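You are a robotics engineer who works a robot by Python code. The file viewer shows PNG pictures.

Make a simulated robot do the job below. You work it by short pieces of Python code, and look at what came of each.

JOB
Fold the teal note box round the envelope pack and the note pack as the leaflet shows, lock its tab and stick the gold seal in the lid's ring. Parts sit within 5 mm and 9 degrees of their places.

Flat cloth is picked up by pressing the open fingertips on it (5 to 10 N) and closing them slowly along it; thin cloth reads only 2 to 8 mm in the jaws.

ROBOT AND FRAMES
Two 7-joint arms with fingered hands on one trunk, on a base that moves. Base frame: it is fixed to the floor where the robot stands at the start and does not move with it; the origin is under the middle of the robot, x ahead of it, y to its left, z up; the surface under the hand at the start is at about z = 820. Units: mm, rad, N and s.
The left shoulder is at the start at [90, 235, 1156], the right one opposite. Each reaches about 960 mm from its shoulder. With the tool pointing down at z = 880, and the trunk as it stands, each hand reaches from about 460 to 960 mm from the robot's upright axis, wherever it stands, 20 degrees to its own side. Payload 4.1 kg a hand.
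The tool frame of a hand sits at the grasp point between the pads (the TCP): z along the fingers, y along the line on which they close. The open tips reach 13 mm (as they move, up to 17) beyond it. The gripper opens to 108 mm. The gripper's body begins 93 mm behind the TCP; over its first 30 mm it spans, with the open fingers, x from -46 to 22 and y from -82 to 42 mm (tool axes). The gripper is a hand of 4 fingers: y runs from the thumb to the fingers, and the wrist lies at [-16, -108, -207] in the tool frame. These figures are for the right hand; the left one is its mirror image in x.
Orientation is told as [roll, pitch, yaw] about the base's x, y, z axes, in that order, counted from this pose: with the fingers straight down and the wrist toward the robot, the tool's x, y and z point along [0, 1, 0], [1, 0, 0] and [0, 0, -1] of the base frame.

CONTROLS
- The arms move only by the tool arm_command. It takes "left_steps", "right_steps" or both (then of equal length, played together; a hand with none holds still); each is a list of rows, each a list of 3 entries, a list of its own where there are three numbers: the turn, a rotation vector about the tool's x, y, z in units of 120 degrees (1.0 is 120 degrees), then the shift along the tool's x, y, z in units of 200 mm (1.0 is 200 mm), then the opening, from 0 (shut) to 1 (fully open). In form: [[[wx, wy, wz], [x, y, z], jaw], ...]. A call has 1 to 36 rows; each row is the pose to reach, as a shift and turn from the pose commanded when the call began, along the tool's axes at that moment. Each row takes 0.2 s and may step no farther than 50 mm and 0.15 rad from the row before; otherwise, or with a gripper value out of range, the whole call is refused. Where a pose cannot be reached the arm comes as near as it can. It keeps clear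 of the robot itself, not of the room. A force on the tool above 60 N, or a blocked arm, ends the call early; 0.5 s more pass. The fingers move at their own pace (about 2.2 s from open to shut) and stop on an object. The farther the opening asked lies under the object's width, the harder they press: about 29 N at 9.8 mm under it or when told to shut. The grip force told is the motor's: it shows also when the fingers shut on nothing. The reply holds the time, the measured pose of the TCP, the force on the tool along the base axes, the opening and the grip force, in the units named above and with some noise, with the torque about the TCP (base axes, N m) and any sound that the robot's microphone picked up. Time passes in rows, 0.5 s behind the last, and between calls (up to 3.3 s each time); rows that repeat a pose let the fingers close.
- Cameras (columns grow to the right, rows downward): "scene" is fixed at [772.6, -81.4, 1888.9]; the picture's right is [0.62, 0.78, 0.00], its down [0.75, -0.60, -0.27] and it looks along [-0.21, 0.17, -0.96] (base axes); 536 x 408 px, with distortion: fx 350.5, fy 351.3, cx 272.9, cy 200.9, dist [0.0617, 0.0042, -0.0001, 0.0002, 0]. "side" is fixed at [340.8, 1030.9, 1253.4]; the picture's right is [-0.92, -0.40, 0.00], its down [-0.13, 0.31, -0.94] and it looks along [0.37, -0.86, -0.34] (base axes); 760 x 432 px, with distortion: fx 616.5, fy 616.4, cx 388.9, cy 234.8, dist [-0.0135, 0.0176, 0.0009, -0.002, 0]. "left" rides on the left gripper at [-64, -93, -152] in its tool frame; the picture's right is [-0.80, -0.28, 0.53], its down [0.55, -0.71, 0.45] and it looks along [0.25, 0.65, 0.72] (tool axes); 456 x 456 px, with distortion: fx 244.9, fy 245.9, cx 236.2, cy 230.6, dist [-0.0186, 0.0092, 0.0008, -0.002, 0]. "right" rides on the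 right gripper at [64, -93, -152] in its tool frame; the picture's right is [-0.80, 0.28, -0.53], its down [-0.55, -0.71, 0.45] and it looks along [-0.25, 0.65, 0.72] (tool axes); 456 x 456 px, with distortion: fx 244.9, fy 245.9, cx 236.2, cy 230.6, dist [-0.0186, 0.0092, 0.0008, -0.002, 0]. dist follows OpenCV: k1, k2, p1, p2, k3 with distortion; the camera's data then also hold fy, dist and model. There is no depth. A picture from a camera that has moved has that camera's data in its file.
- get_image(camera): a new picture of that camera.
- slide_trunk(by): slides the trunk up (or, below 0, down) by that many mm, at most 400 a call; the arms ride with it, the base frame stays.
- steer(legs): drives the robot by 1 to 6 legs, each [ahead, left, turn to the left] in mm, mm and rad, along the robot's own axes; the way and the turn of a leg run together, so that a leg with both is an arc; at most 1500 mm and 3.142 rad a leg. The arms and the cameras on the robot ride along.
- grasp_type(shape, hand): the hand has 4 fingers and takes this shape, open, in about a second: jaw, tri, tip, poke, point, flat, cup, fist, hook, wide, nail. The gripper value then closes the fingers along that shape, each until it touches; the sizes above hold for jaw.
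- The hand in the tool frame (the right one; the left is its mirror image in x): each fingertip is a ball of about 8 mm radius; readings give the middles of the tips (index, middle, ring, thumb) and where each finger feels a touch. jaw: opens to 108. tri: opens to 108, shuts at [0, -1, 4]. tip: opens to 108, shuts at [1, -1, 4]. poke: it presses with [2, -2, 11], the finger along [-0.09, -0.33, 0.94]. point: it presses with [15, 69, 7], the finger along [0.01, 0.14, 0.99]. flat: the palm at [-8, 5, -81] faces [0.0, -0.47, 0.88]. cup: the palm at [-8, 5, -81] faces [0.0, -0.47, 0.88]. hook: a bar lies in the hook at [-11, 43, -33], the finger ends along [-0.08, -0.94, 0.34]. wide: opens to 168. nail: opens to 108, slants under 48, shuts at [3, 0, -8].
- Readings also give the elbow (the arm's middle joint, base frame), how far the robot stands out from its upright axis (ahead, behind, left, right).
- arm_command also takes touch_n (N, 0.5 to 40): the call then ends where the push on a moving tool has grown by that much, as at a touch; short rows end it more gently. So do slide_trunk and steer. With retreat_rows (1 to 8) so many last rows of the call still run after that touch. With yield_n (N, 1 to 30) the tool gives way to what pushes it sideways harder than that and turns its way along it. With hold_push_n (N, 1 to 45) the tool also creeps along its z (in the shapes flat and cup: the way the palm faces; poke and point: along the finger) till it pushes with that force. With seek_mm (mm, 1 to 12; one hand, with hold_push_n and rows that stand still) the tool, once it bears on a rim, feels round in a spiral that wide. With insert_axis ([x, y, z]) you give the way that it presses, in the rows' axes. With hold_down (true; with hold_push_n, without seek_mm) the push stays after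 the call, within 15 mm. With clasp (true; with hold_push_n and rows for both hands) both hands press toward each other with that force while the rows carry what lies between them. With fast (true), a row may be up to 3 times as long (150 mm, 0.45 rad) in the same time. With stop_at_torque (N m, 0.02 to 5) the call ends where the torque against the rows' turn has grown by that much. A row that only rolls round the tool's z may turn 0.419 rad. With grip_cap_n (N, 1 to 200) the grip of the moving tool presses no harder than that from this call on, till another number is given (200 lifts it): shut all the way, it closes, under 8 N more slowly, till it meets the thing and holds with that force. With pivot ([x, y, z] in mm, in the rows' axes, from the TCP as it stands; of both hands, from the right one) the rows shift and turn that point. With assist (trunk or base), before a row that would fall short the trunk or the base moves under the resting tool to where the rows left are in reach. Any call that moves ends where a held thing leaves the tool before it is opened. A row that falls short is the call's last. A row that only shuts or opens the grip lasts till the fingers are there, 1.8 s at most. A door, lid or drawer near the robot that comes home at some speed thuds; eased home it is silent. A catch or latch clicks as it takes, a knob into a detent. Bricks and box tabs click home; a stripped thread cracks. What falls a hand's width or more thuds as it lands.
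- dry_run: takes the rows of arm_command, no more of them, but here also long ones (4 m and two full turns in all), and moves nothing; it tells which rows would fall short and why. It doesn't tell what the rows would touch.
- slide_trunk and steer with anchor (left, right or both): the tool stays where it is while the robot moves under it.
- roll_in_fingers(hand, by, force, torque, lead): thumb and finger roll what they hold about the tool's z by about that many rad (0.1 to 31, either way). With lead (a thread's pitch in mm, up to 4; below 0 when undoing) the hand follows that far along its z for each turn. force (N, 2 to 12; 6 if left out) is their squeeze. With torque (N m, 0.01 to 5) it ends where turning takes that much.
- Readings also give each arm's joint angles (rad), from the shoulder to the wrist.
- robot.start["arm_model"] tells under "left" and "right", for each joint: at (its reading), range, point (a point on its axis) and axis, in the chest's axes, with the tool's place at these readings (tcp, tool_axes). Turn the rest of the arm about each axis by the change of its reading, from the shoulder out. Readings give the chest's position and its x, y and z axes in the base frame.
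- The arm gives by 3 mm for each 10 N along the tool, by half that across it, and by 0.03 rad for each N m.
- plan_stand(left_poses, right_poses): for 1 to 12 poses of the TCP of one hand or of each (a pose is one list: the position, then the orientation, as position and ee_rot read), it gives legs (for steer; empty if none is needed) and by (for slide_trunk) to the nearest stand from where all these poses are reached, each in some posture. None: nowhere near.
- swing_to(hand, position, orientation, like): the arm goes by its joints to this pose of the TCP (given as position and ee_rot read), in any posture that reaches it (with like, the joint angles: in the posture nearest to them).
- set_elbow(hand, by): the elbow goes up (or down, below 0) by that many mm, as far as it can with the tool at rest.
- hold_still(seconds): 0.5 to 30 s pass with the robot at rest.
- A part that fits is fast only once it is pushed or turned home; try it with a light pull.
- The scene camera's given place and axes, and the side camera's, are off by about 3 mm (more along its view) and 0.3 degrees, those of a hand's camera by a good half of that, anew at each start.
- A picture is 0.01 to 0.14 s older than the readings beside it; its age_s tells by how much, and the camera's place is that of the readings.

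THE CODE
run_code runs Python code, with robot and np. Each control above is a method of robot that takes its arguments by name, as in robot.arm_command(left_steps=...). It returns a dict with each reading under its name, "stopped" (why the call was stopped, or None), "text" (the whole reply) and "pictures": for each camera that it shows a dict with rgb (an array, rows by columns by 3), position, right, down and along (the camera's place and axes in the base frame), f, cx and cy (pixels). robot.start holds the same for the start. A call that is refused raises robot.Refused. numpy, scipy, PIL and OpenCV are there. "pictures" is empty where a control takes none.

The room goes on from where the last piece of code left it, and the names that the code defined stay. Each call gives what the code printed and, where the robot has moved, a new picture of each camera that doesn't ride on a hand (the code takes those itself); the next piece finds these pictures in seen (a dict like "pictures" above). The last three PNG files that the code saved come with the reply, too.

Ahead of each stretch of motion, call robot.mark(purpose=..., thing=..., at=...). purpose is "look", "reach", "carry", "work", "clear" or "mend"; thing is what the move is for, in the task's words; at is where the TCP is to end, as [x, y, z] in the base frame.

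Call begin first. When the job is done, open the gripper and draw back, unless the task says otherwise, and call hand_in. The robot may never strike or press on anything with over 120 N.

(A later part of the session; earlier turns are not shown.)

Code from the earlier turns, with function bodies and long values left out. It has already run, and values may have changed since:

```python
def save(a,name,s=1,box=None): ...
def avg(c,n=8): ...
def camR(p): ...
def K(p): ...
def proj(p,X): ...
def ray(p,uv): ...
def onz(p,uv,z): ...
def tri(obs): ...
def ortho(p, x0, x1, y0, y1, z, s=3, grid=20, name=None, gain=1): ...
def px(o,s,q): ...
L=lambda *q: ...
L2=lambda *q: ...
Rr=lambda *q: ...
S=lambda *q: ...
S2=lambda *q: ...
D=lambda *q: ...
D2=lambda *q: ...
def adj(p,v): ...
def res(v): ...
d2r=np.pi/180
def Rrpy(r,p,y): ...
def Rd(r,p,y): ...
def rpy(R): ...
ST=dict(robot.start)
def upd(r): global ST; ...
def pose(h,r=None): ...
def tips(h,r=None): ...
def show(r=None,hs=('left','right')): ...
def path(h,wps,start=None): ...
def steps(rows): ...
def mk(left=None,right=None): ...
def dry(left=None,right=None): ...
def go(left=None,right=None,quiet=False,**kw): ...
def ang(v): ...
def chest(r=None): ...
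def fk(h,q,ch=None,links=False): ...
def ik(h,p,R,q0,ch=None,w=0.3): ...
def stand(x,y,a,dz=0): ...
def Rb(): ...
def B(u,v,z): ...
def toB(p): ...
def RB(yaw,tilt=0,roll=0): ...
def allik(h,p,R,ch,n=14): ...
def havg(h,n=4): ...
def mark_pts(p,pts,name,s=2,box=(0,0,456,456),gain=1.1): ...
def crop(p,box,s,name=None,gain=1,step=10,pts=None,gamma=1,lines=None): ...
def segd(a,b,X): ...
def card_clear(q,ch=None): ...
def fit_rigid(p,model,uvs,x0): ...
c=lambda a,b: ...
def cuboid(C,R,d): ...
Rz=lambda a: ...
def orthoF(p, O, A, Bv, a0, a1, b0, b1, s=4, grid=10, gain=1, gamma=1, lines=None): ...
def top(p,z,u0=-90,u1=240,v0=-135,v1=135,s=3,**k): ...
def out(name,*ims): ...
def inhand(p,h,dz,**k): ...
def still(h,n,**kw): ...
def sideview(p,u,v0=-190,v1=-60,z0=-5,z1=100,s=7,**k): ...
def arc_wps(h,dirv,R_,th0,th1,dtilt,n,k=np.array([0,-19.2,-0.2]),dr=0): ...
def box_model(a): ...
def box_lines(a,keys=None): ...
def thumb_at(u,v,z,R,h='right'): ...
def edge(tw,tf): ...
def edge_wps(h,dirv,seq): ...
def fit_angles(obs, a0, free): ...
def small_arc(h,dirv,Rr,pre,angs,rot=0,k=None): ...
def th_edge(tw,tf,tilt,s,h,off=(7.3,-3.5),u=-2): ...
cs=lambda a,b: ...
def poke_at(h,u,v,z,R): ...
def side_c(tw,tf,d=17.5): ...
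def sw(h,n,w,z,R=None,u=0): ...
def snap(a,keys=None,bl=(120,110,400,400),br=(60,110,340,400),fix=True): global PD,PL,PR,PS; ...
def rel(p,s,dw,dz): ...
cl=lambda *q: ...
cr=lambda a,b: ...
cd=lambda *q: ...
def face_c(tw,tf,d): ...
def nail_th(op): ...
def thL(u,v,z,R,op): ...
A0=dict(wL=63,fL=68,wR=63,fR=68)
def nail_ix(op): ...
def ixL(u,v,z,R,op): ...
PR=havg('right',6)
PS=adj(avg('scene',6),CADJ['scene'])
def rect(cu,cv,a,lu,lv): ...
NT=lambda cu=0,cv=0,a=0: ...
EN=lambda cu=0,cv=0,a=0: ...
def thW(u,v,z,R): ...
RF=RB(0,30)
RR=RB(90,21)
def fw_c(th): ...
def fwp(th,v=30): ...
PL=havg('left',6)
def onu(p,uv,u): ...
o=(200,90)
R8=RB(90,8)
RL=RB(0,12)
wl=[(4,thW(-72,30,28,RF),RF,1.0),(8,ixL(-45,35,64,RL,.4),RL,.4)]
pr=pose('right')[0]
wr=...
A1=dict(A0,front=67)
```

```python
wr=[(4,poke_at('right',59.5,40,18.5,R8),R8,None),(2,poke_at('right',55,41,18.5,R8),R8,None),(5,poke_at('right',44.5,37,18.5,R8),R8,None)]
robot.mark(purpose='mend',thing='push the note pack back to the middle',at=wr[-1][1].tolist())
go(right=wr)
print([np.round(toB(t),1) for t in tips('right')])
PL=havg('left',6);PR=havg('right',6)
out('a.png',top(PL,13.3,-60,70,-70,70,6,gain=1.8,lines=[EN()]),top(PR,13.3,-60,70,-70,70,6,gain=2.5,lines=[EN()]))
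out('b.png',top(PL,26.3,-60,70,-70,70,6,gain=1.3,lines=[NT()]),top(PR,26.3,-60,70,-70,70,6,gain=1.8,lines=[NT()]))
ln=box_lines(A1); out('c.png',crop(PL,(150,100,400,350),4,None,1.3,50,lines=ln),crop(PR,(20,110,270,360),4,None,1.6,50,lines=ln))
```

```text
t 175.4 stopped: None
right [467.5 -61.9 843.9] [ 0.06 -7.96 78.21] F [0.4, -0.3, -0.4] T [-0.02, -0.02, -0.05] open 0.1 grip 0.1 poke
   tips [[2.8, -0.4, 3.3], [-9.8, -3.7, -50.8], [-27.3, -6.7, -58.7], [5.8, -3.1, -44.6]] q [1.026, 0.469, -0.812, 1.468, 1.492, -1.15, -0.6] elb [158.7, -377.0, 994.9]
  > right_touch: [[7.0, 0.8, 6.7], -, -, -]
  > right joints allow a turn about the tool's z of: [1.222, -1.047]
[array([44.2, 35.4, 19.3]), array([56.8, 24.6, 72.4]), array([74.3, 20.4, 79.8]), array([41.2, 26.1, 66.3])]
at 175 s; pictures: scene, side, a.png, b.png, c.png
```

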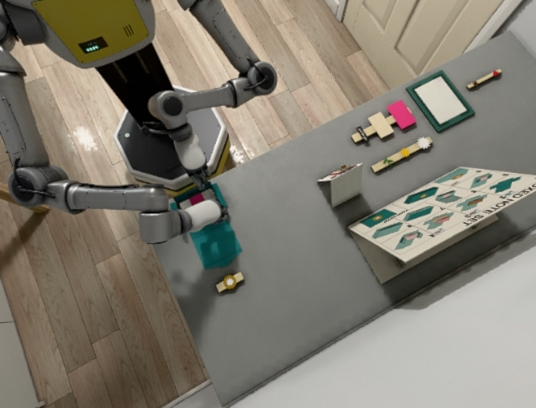

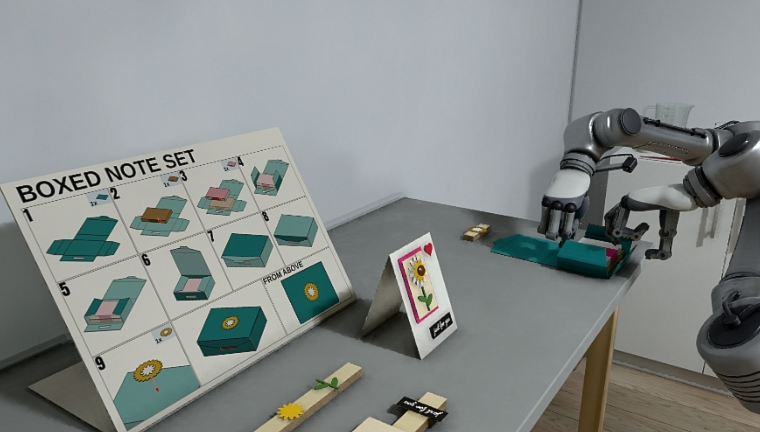

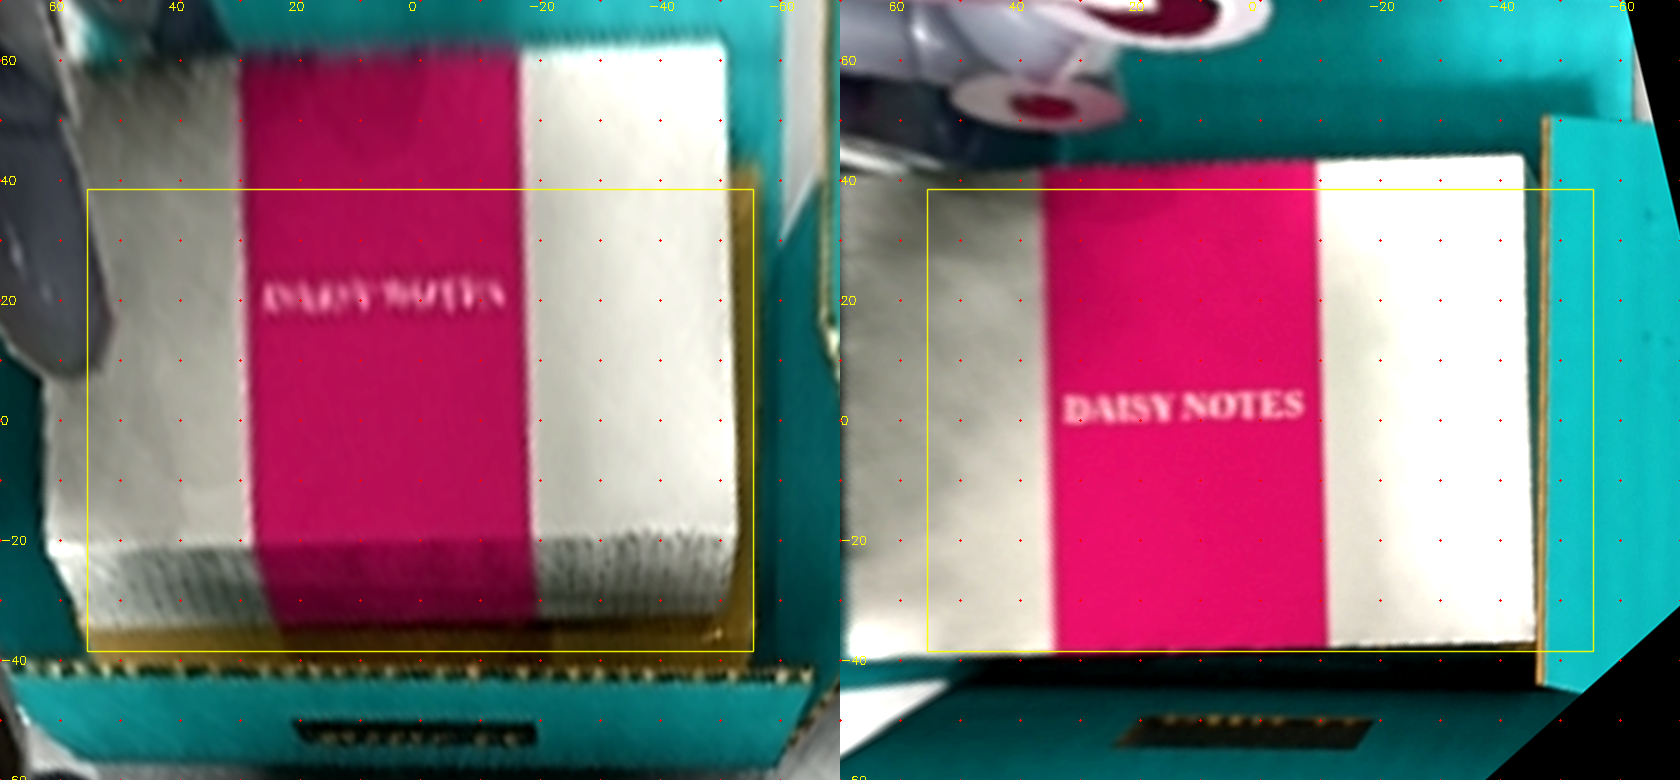

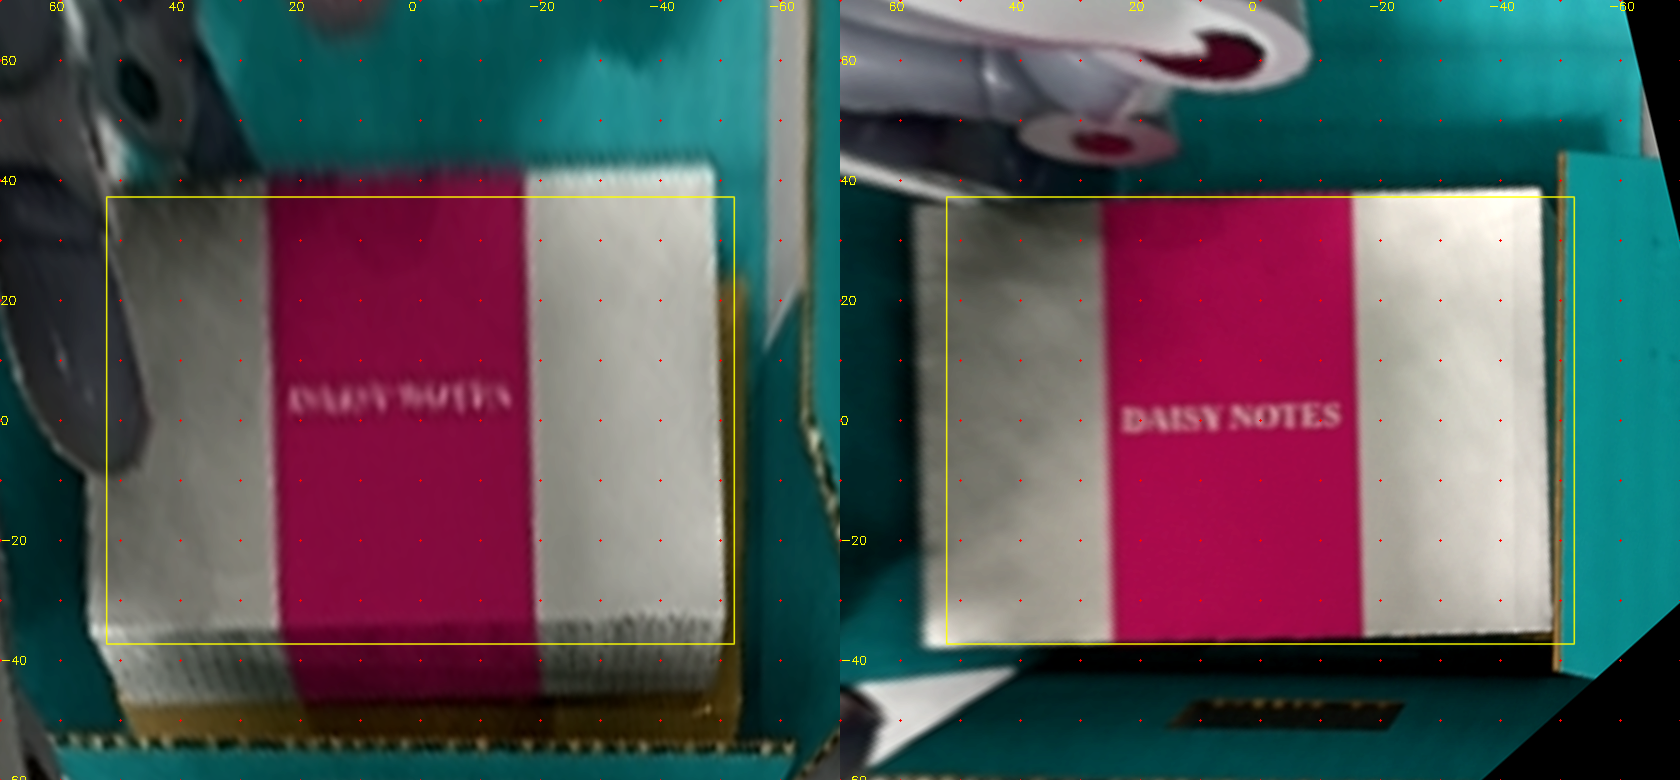

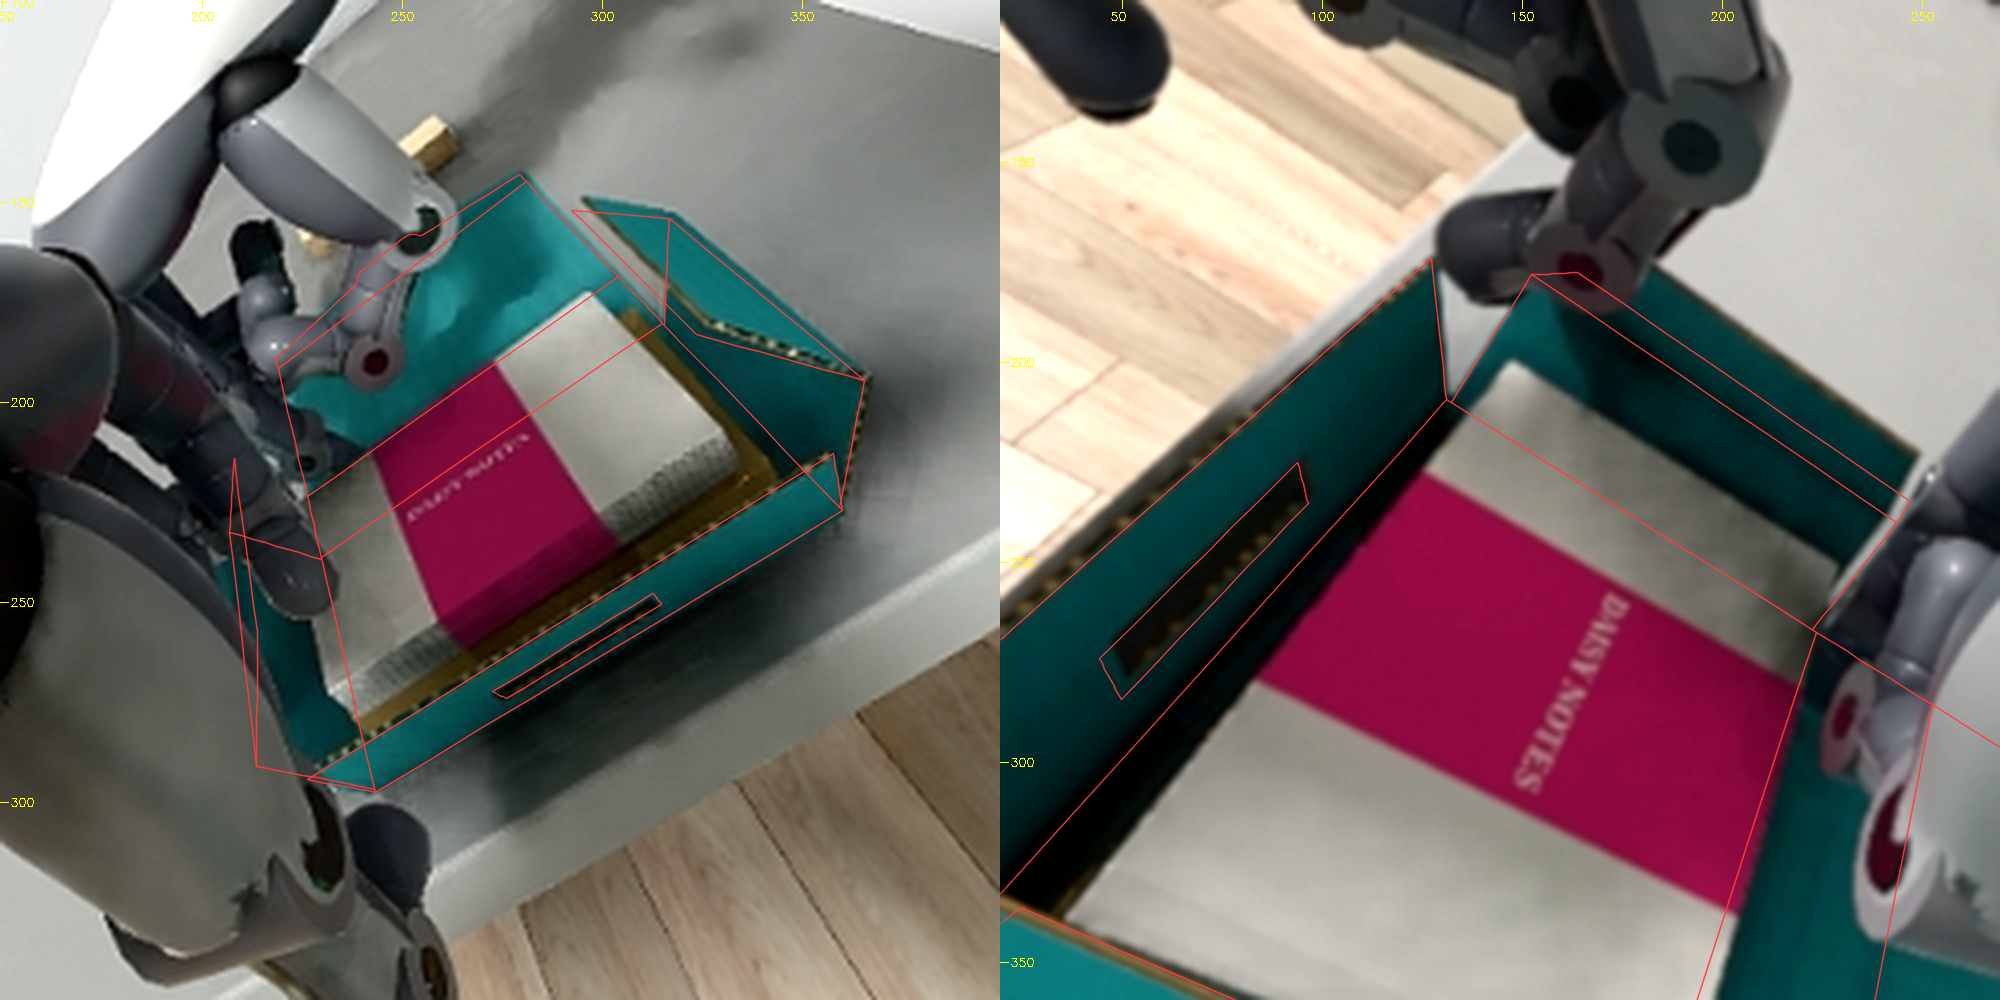

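```python
PL=havg('left',10);PR=havg('right',10)
out('a.png',crop(PL,(210,135,380,305),8,None,1.7,0))
out('b.png',crop(PR,(0,160,250,400),6,None,2.6,0,gamma=.8))
```

```text
at 175 s; pictures: a.png, b.png
```

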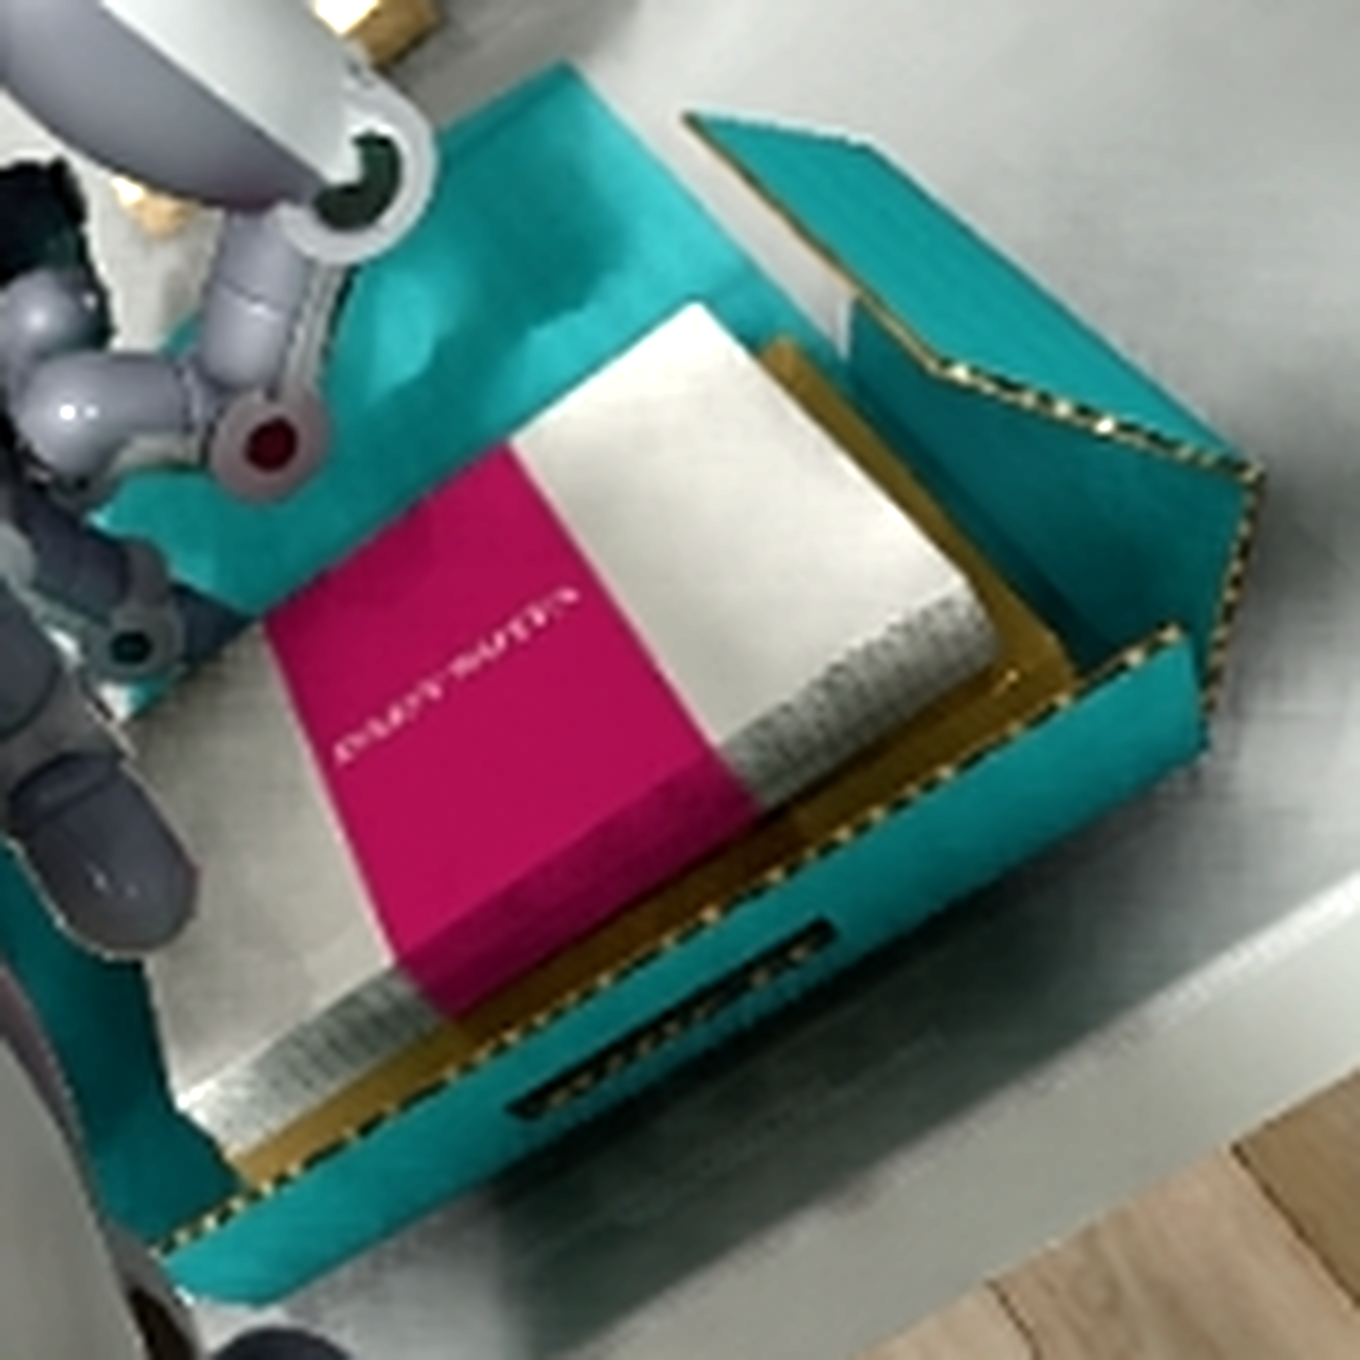

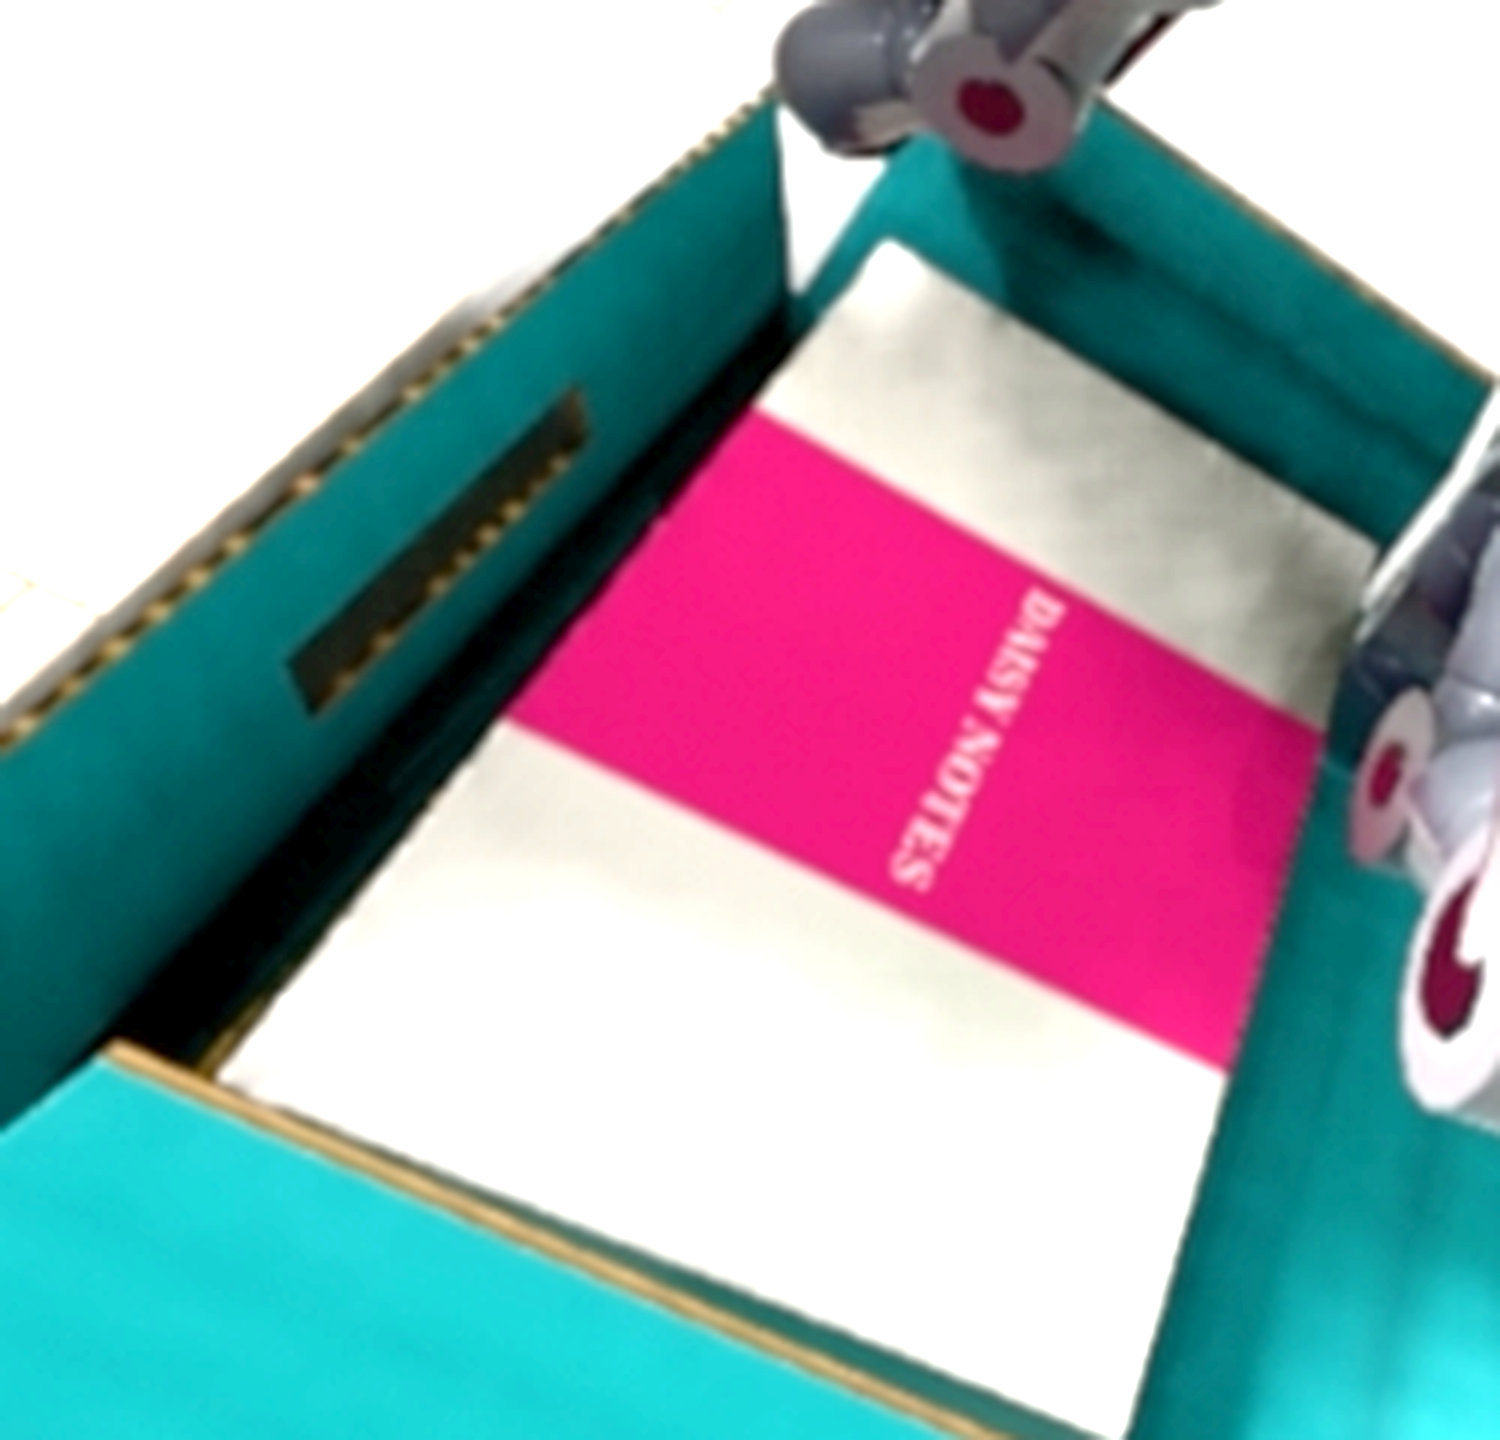

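```python
from scipy.optimize import least_squares
def fitpacks(obs,PLc,PRc,x0=None):
    def model(x):
        th,nu,nv,na,eu,ev,ea,bw,zt,ze=x[12:22]; t=th*d2r; d=np.array([-np.cos(t),0,np.sin(t)]); n=np.array([-np.sin(t),0,-np.cos(t)]); h=np.array([-46,0,-.35]); e=np.array([0,1,0.])
        W=lambda r,v,o: h+r*d+v*e+o*n
        def Rg(cu,cv,a): 
            c,s=np.cos(a*d2r),np.sin(a*d2r); return lambda X,Y,Z: np.array([cu+c*X-s*Y,cv+s*X+c*Y,Z])
        return dict(W=W,N=Rg(nu,nv,na),E=Rg(eu,ev,ea),bw=bw,zt=zt,ze=ze,fl=x[22:25])
    def res(x,sep=False):
        m=model(x); cams={}
        for k,p,o in (('L',PLc,0),('R',PRc,6)): cams[k]=adj(p,np.r_[x[o:o+3],x[o+3:o+6]*d2r])
        r=[ (proj(cams[c],B(*f(m)))-uv)/0.6 for c,uv,f in obs]
        if sep: return np.round(np.array(r)*.6,1)
        return np.r_[np.ravel(r),x[0:3]/2,x[3:6]/.3,x[6:9]/2,x[9:12]/.3,(x[20]-26.3)/.7,(x[21]-13.3)/.5,x[18]/2,(x[22:25]-[-35,-55,53])/5]
    s=least_squares(res,np.r_[np.zeros(12),67,0,0,0,0,0,0,21,26.3,13.3,-35,-55,53],loss='soft_l1')
    C=np.linalg.inv(s.jac.T@s.jac)
    print('cams',np.round(s.x[:12],2)); print('wall,note(u,v,a),env(u,v,a),bw,zt,ze,flap',np.round(s.x[12:],1)); print('sd',np.round(np.sqrt(np.diag(C))[12:],1)); print(res(s.x,True).tolist()); return s.x
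L=lambda q:px((210,135),8,q); Rr_=lambda q:px((0,160),6,q)
obs=[('L',L((1175,630)),lambda m:m['W'](33,-62,0)),('L',L((152,1255)),lambda m:m['W'](33,62,0)),('L',L((1208,745)),lambda m:m['W'](0,-62,.65)),('L',L((255,1305)),lambda m:m['W'](0,62,.65)),
('L',L((505,1105)),lambda m:m['W'](18.7,20,.65)),('L',L((822,918)),lambda m:m['W'](18.7,-20,.65)),('L',L((838,938)),lambda m:m['W'](9.5,-20,.65)),('L',L((525,1125)),lambda m:m['W'](9.5,20,.65)),
('L',L((568,62)),lambda m:(181.5,-62,.3)),('L',L((845,372)),lambda m:(45.5,-62,.3)),
('L',L((697,302)),lambda m:m['N'](37.25,-52.3,m['zt'])),('L',L((965,580)),lambda m:m['N'](-37.25,-52.3,m['zt'])),('L',L((1000,648)),lambda m:m['N'](-37.25,-52.3,m['ze'])),('L',L((177,1110)),lambda m:m['N'](-37.25,52.3,m['zt'])),('L',L((228,1165)),lambda m:m['N'](-37.25,52.3,m['ze'])),
('L',L((265,618)),lambda m:m['N'](37.25,m['bw'],m['zt'])),('L',L((505,440)),lambda m:m['N'](37.25,-m['bw'],m['zt'])),('L',L((396,965)),lambda m:m['N'](-37.25,m['bw'],m['zt'])),('L',L((716,752)),lambda m:m['N'](-37.25,-m['bw'],m['zt'])),('L',L((455,1020)),lambda m:m['N'](-37.25,m['bw'],m['ze'])),('L',L((765,812)),lambda m:m['N'](-37.25,-m['bw'],m['ze'])),
('L',L((782,338)),lambda m:m['E'](38.5,-55.5,m['ze'])),('L',L((1052,633)),lambda m:m['E'](-38.5,-55.5,m['ze'])),('L',L((935,368)),lambda m:m['fl']),
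('R',Rr_((776,98)),lambda m:m['W'](33,62,-.65)),('R',Rr_((580,385)),lambda m:m['W'](18.7,20,-.65)),('R',Rr_((592,437)),lambda m:m['W'](9.5,20,-.65)),('R',Rr_((312,718)),lambda m:m['W'](9.5,-20,-.65)),('R',Rr_((285,665)),lambda m:m['W'](18.7,-20,-.65)),
('R',Rr_((888,235)),lambda m:m['N'](-37.25,52.3,m['zt'])),('R',Rr_((1383,545)),lambda m:m['N'](37.25,52.3,m['zt'])),('R',Rr_((215,1080)),lambda m:m['N'](-37.25,-52.3,m['zt'])),
('R',Rr_((754,405)),lambda m:m['N'](-37.25,m['bw'],m['zt'])),('R',Rr_((503,715)),lambda m:m['N'](-37.25,-m['bw'],m['zt'])),('R',Rr_((1326,738)),lambda m:m['N'](37.25,m['bw'],m['zt'])),('R',Rr_((1228,1075)),lambda m:m['N'](37.25,-m['bw'],m['zt'])),('R',Rr_((110,1048)),lambda m:m['fl'])]
xf=fitpacks(obs,PL,PR)
```

```text
cams [-0.2  -1.16 -0.98 -0.16 -0.02  0.41  0.97 -2.47  0.48 -0.08 -0.12  0.33]
wall,note(u,v,a),env(u,v,a),bw,zt,ze,flap [ 67.9   1.9   2.7   1.9   3.9  -0.4   0.   20.9  26.5  13.8 -35.4 -57.4  53.7]
sd [1.1 0.4 0.3 0.3 1.3 0.6 0.7 0.2 0.4 0.6 0.5 0.3 0.7]
[[0.6, -0.3], [-3.3, 2.2], [-0.4, 0.7], [1.4, 0.3], [-0.7, 0.2], [0.0, -0.7], [0.4, -0.4], [0.5, -0.4], [-0.6, 0.4], [0.2, -0.8], [-0.1, 0.2], [-0.0, 0.2], [0.8, 1.1], [0.2, -0.4], [1.5, -0.8], [-0.2, 0.0], [-0.0, 0.3], [0.2, -0.6], [-0.5, -0.1], [-0.1, -0.2], [-0.5, 0.8], [-0.4, -0.7], [0.2, 0.3], [-0.3, 0.1], [0.5, -2.9], [-0.3, -0.8], [-0.1, 0.6], [0.5, 1.2], [-0.0, -0.1], [-0.4, 0.4], [-0.4, 0.4], [0.1, -0.5], [-0.1, -0.3], [-0.2, 0.6], [0.2, -0.5], [0.4, 0.1], [-0.1, 0.1]]
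at 175 s; pictures: none, as the robot has not moved
```

```python
R4=RB(90,4)
wr=[(2,poke_at('right',51.5,29,17.5,R8),R8,None),(4,poke_at('right',52.5,3.5,11.8,R4),R4,None),(4,poke_at('right',44.9,3.0,11.8,R4),R4,None)]
robot.mark(purpose='mend',thing='nudge the envelope pack to the middle',at=wr[-1][1].tolist())
go(right=wr)
print([np.round(toB(t),1) for t in tips('right')])
PL0=PL;PL=havg('left',10);PR=havg('right',8)
out('a.png',crop(PL,(210,135,380,305),8,None,1.7,0))
d=np.dstack([PL0['rgb'].mean(2),PL['rgb'].mean(2),PL['rgb'].mean(2)]).astype(np.uint8)
out('b.png',crop(dict(PL,rgb=d),(210,135,380,305),6,None,2,0))
```

```text
t 177.9 stopped: None
right [463.5 -93.5 834.7] [ 0.   -3.61 78.21] F [0.8, -0.8, -0.5] T [0.03, 0.0, 0.0] open 0.1 grip 0.0 poke
   tips [[2.2, -0.3, 2.9], [-9.8, -3.7, -50.8], [-27.3, -6.7, -58.7], [5.8, -3.1, -44.6]] q [1.025, 0.513, -0.827, 1.487, 1.48, -1.196, -0.599] elb [155.0, -387.8, 999.6]
  > right_touch: [[10.1, 1.6, 1.0], -, -, -]
  > right joints allow a turn about the tool's z of: [1.396, -1.222]
[array([47.2,  3.4, 10.5]), array([59.2, -3.4, 63.9]), array([76.7, -6.9, 71.6]), array([43.6, -2.3, 57.7])]
at 178 s; pictures: scene, side, a.png, b.png
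```

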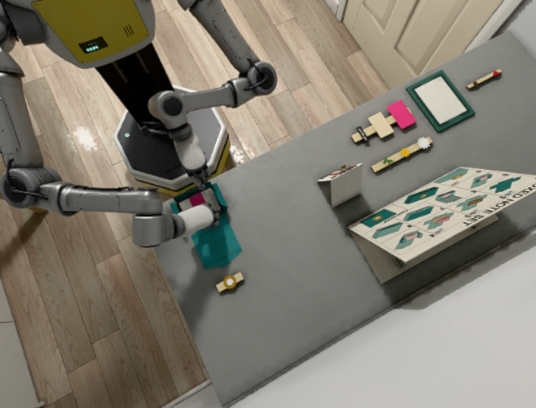

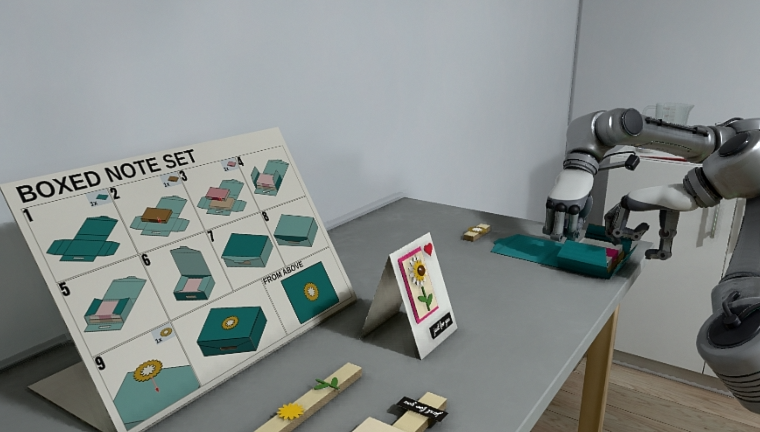

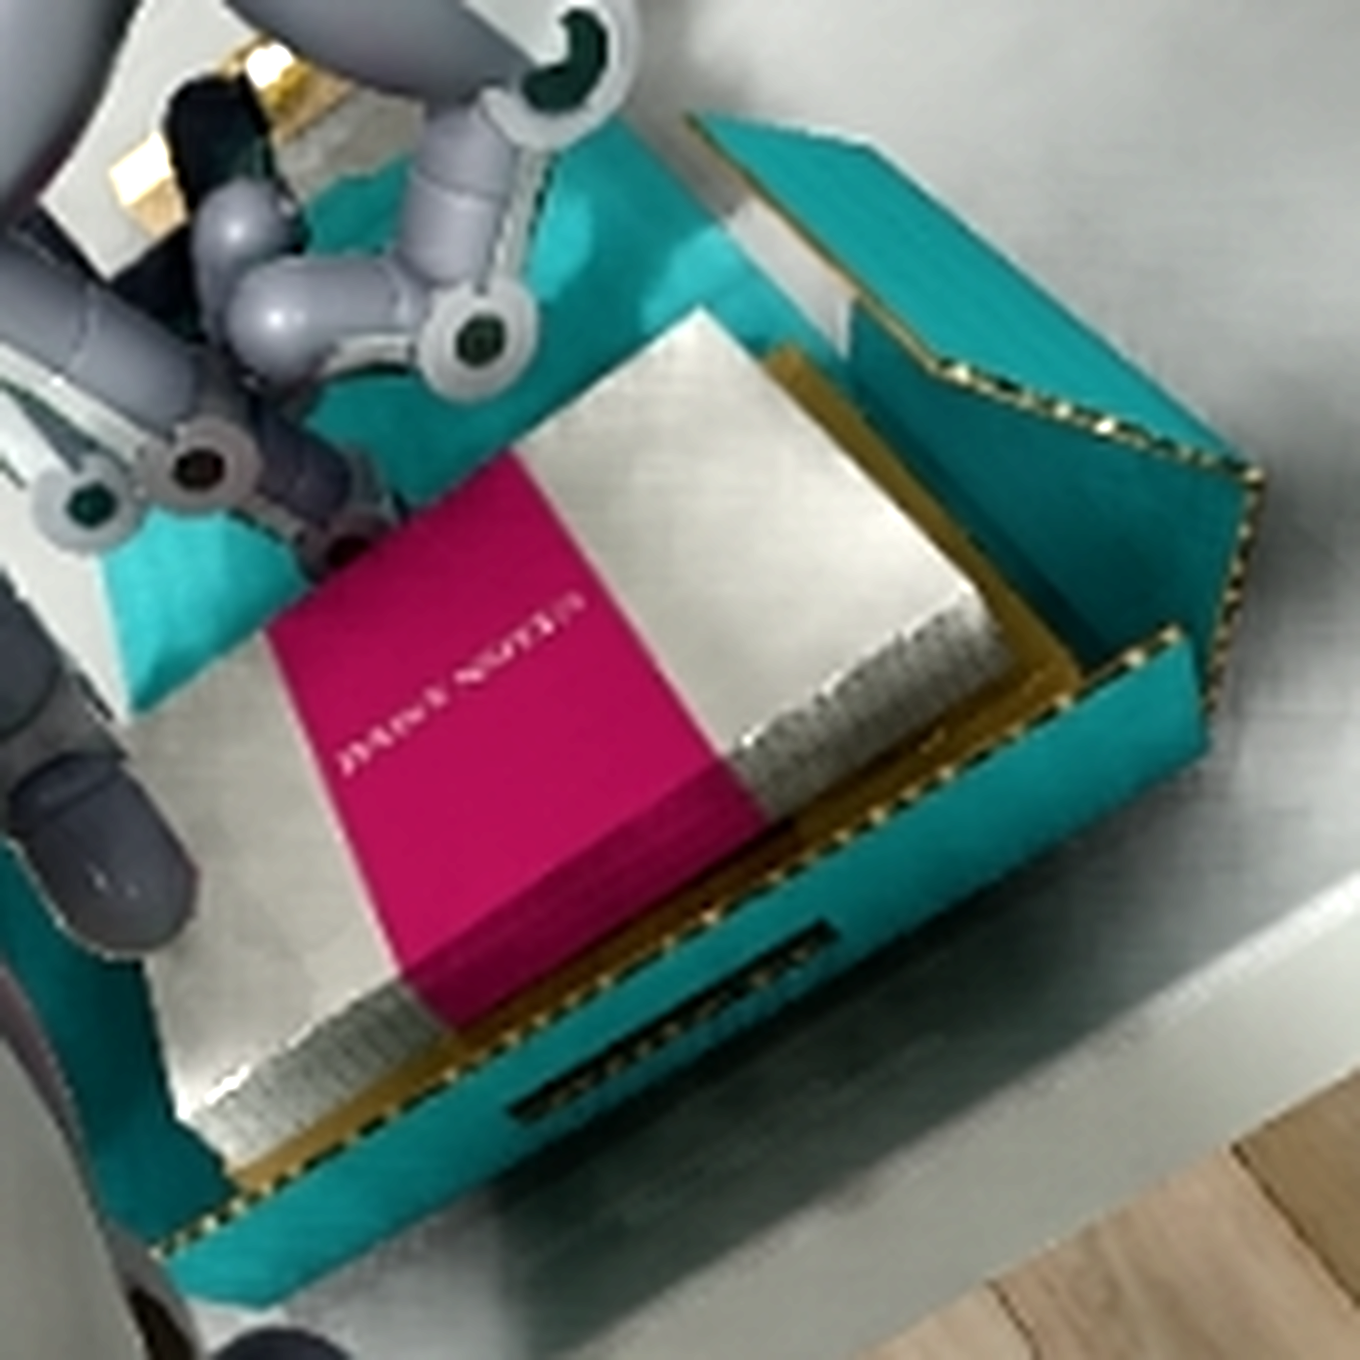

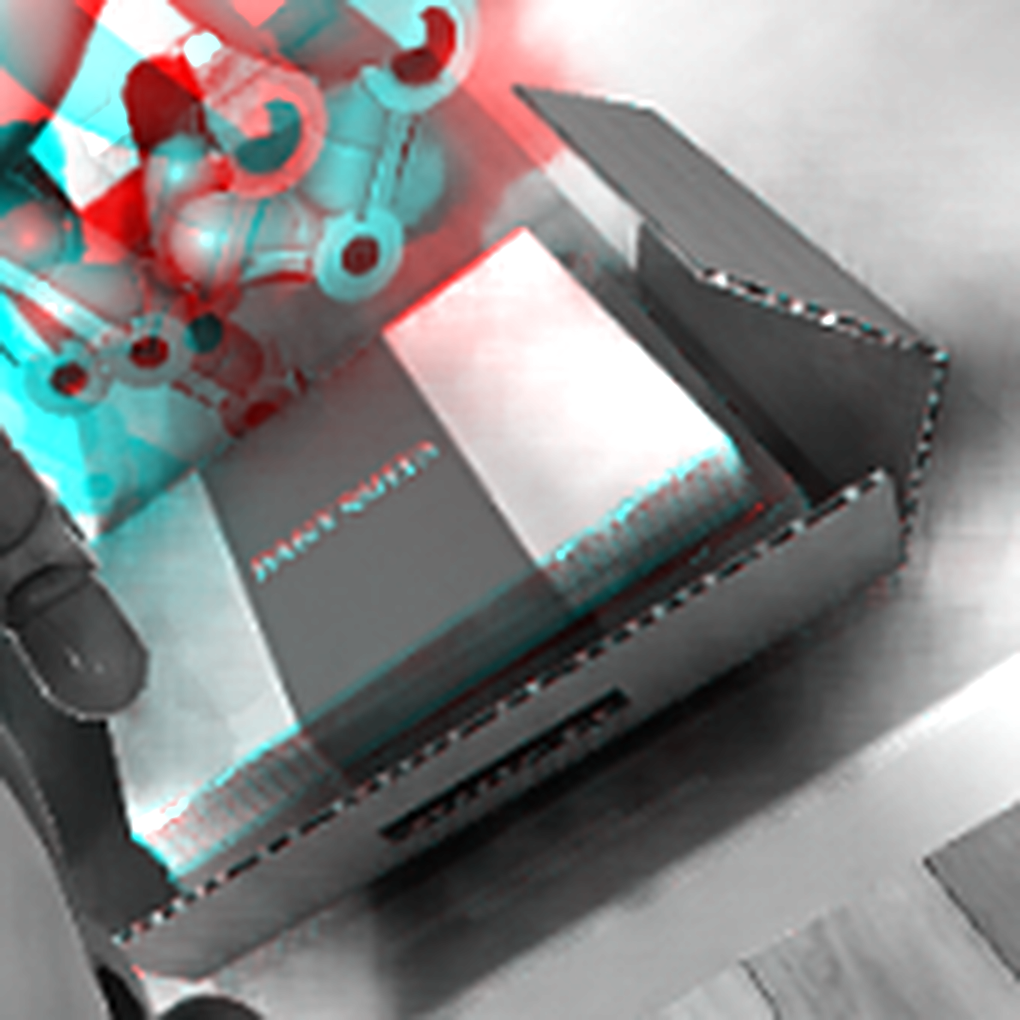

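```python
NTIP=np.array([-1.0,29.3-5.0,1.0])   # left index nail tip, opening .4, tool frame
def nailL(u,v,z,R): return B(u,v,z)-R@NTIP
q=np.array(ST['left_joint angles'])
for (u,z,t,y) in [(100,80,3,0),(192,10,-7,0),(192,-1,-7,0),(157,77,-7,0),(117,102,-7,0),(50,128,0,0),(-20,100,8,0),(-45,36,12,0)]:
    R=RB(y,t); pp=nailL(u,32,z,R); r=ik('left',pp,R,q); q=r[0] if isinstance(r,tuple) else r
    print(u,z,np.round(q,2),r[1:] if isinstance(r,tuple) else '',card_clear(q))
```

```text
100 80 [ 0.96  0.39 -0.84  1.73  0.4  -1.63  1.07] (np.float64(0.0004801293329880338),) [343, 324, 324, 363, 339]
192 10 [ 1.13  0.26 -0.87  1.12  0.61 -1.35  0.88] (np.float64(0.0031533670101567025),) [347, 305, 298, 322, 322]
192 -1 [ 1.12  0.26 -0.88  1.1   0.6  -1.33  0.88] (np.float64(1.4402487121942067e-05),) [348, 304, 297, 321, 321]
157 77 [ 1.13  0.33 -0.8   1.37  0.62 -1.56  0.93] (np.float64(0.0013541220468972846),) [341, 310, 309, 342, 329]
117 102 [ 1.09  0.37 -0.78  1.56  0.63 -1.7   1.  ] (np.float64(0.00014840304146379995),) [338, 318, 318, 360, 337]
50 128 [ 1.    0.41 -0.78  1.91  0.51 -1.84  1.12] (np.float64(0.00023696651857461372),) [340, 336, 339, 398, 362]
-20 100 [ 0.85  0.44 -0.92  2.18  0.27 -1.88  1.23] (np.float64(0.00027026016764137575),) [355, 354, 365, 435, 393]
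-45 36 [ 0.72  0.47 -1.08  2.19  0.04 -1.77  1.3 ] (np.float64(0.00024772041869092795),) [383, 376, 379, 439, 394]
at 178 s; pictures: none, as the robot has not moved
```

```python
R15=RB(90,15); RN=RB(0,-7)
wr=[(1,poke_at('right',49.5,3.4,12.5,R4),R4,None),(3,poke_at('right',51,2,44,RB(90,7)),RB(90,7),None),(6,poke_at('right',-8,-16,44,R15),R15,None),(3,poke_at('right',-10,-17,38,R15),R15,None)]
pl=pose('left')[0]
wl=[(4,pl+Rb()@[3,10,14],RL,None),(5,nailL(30,60,98,RB(0,8)),RB(0,8),None),(6,nailL(165,40,55,RB(0,-3)),RB(0,-3),None),(5,nailL(192,32,8,RN),RN,None)]
dry(wl,wr)
robot.mark(purpose='reach',thing='far edge of the lid of the note box',at=wl[-1][1].tolist())
go(left=wl,right=wr)
print([np.round(toB(t),1) for t in tips('left')]);print([np.round(toB(t),1) for t in tips('right')])
snap(A1,bl=(136,136,456,456),br=(40,100,360,420),fix=False)
out('b.png',top(PL,0.3,130,240,-70,60,8,gain=1.5,lines=[box_model({})['tuck'][:,:2]]),top(PL,0.3,130,240,-70,60,7,gain=2.0))
```

```text
{'left_steps': (20, array([28.66,  0.04])), 'right_steps': (20, array([14.69,  0.03]))}
every row is in reach
left fingertips at the last pose, as now bent (base frame): [[616.0, -96.0, 840.0], [591.0, -80.0, 886.0], [591.0, -62.0, 896.0], [559.0, -82.0, 847.0]]
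right fingertips at the last pose, as now bent (base frame): [[400.0, -102.0, 861.0], [407.0, -121.0, 912.0], [424.0, -130.0, 919.0], [393.0, -116.0, 906.0]]
t 183.0 stopped: None
left [586.8 -88.9 835.6] [ -0.06   6.82 -11.57] F [-0.1, 1.1, -0.1] T [0.0, 0.0, 0.02] open 43.9 grip 0.0 nail
   tips [[-0.5, 29.2, -8.0], [10.0, -4.0, -51.2], [27.4, -8.4, -60.3], [1.2, -29.7, -9.1]] q [1.115, 0.265, -0.853, 1.138, 0.59, -1.363, 0.878] elb [272.6, 188.4, 1003.7]
right [ 400.5 -102.6  864.4] [ -0.23 -15.07  78.44] F [0.5, 0.7, 0.3] T [0.04, -0.02, -0.03] open 0.1 grip 0.0 poke
   tips [[2.6, -0.4, 3.6], [-9.8, -3.7, -50.8], [-27.3, -6.7, -58.7], [6.4, -4.0, -43.8]] q [0.853, 0.651, -0.71, 1.791, 1.55, -1.105, -0.557] elb [99.2, -448.5, 972.5]
  > left joints allow a turn about the tool's z of: [1.047, -0.873]
  > right joints allow a turn about the tool's z of: [2.094, -1.222]
[array([199.2,  32.4,  18.8]), array([171.4,  42.9,  65.6]), array([168.1,  60.3,  75.1]), array([140.9,  34. ,  26.9])]
[array([-13. , -17.5,  39.5]), array([ -0.8, -34.8,  91.2]), array([ 16.6, -39.8,  98.1]), array([-17. , -33.3,  84.3])]
at 183 s; pictures: scene, side, a.png, b.png
```

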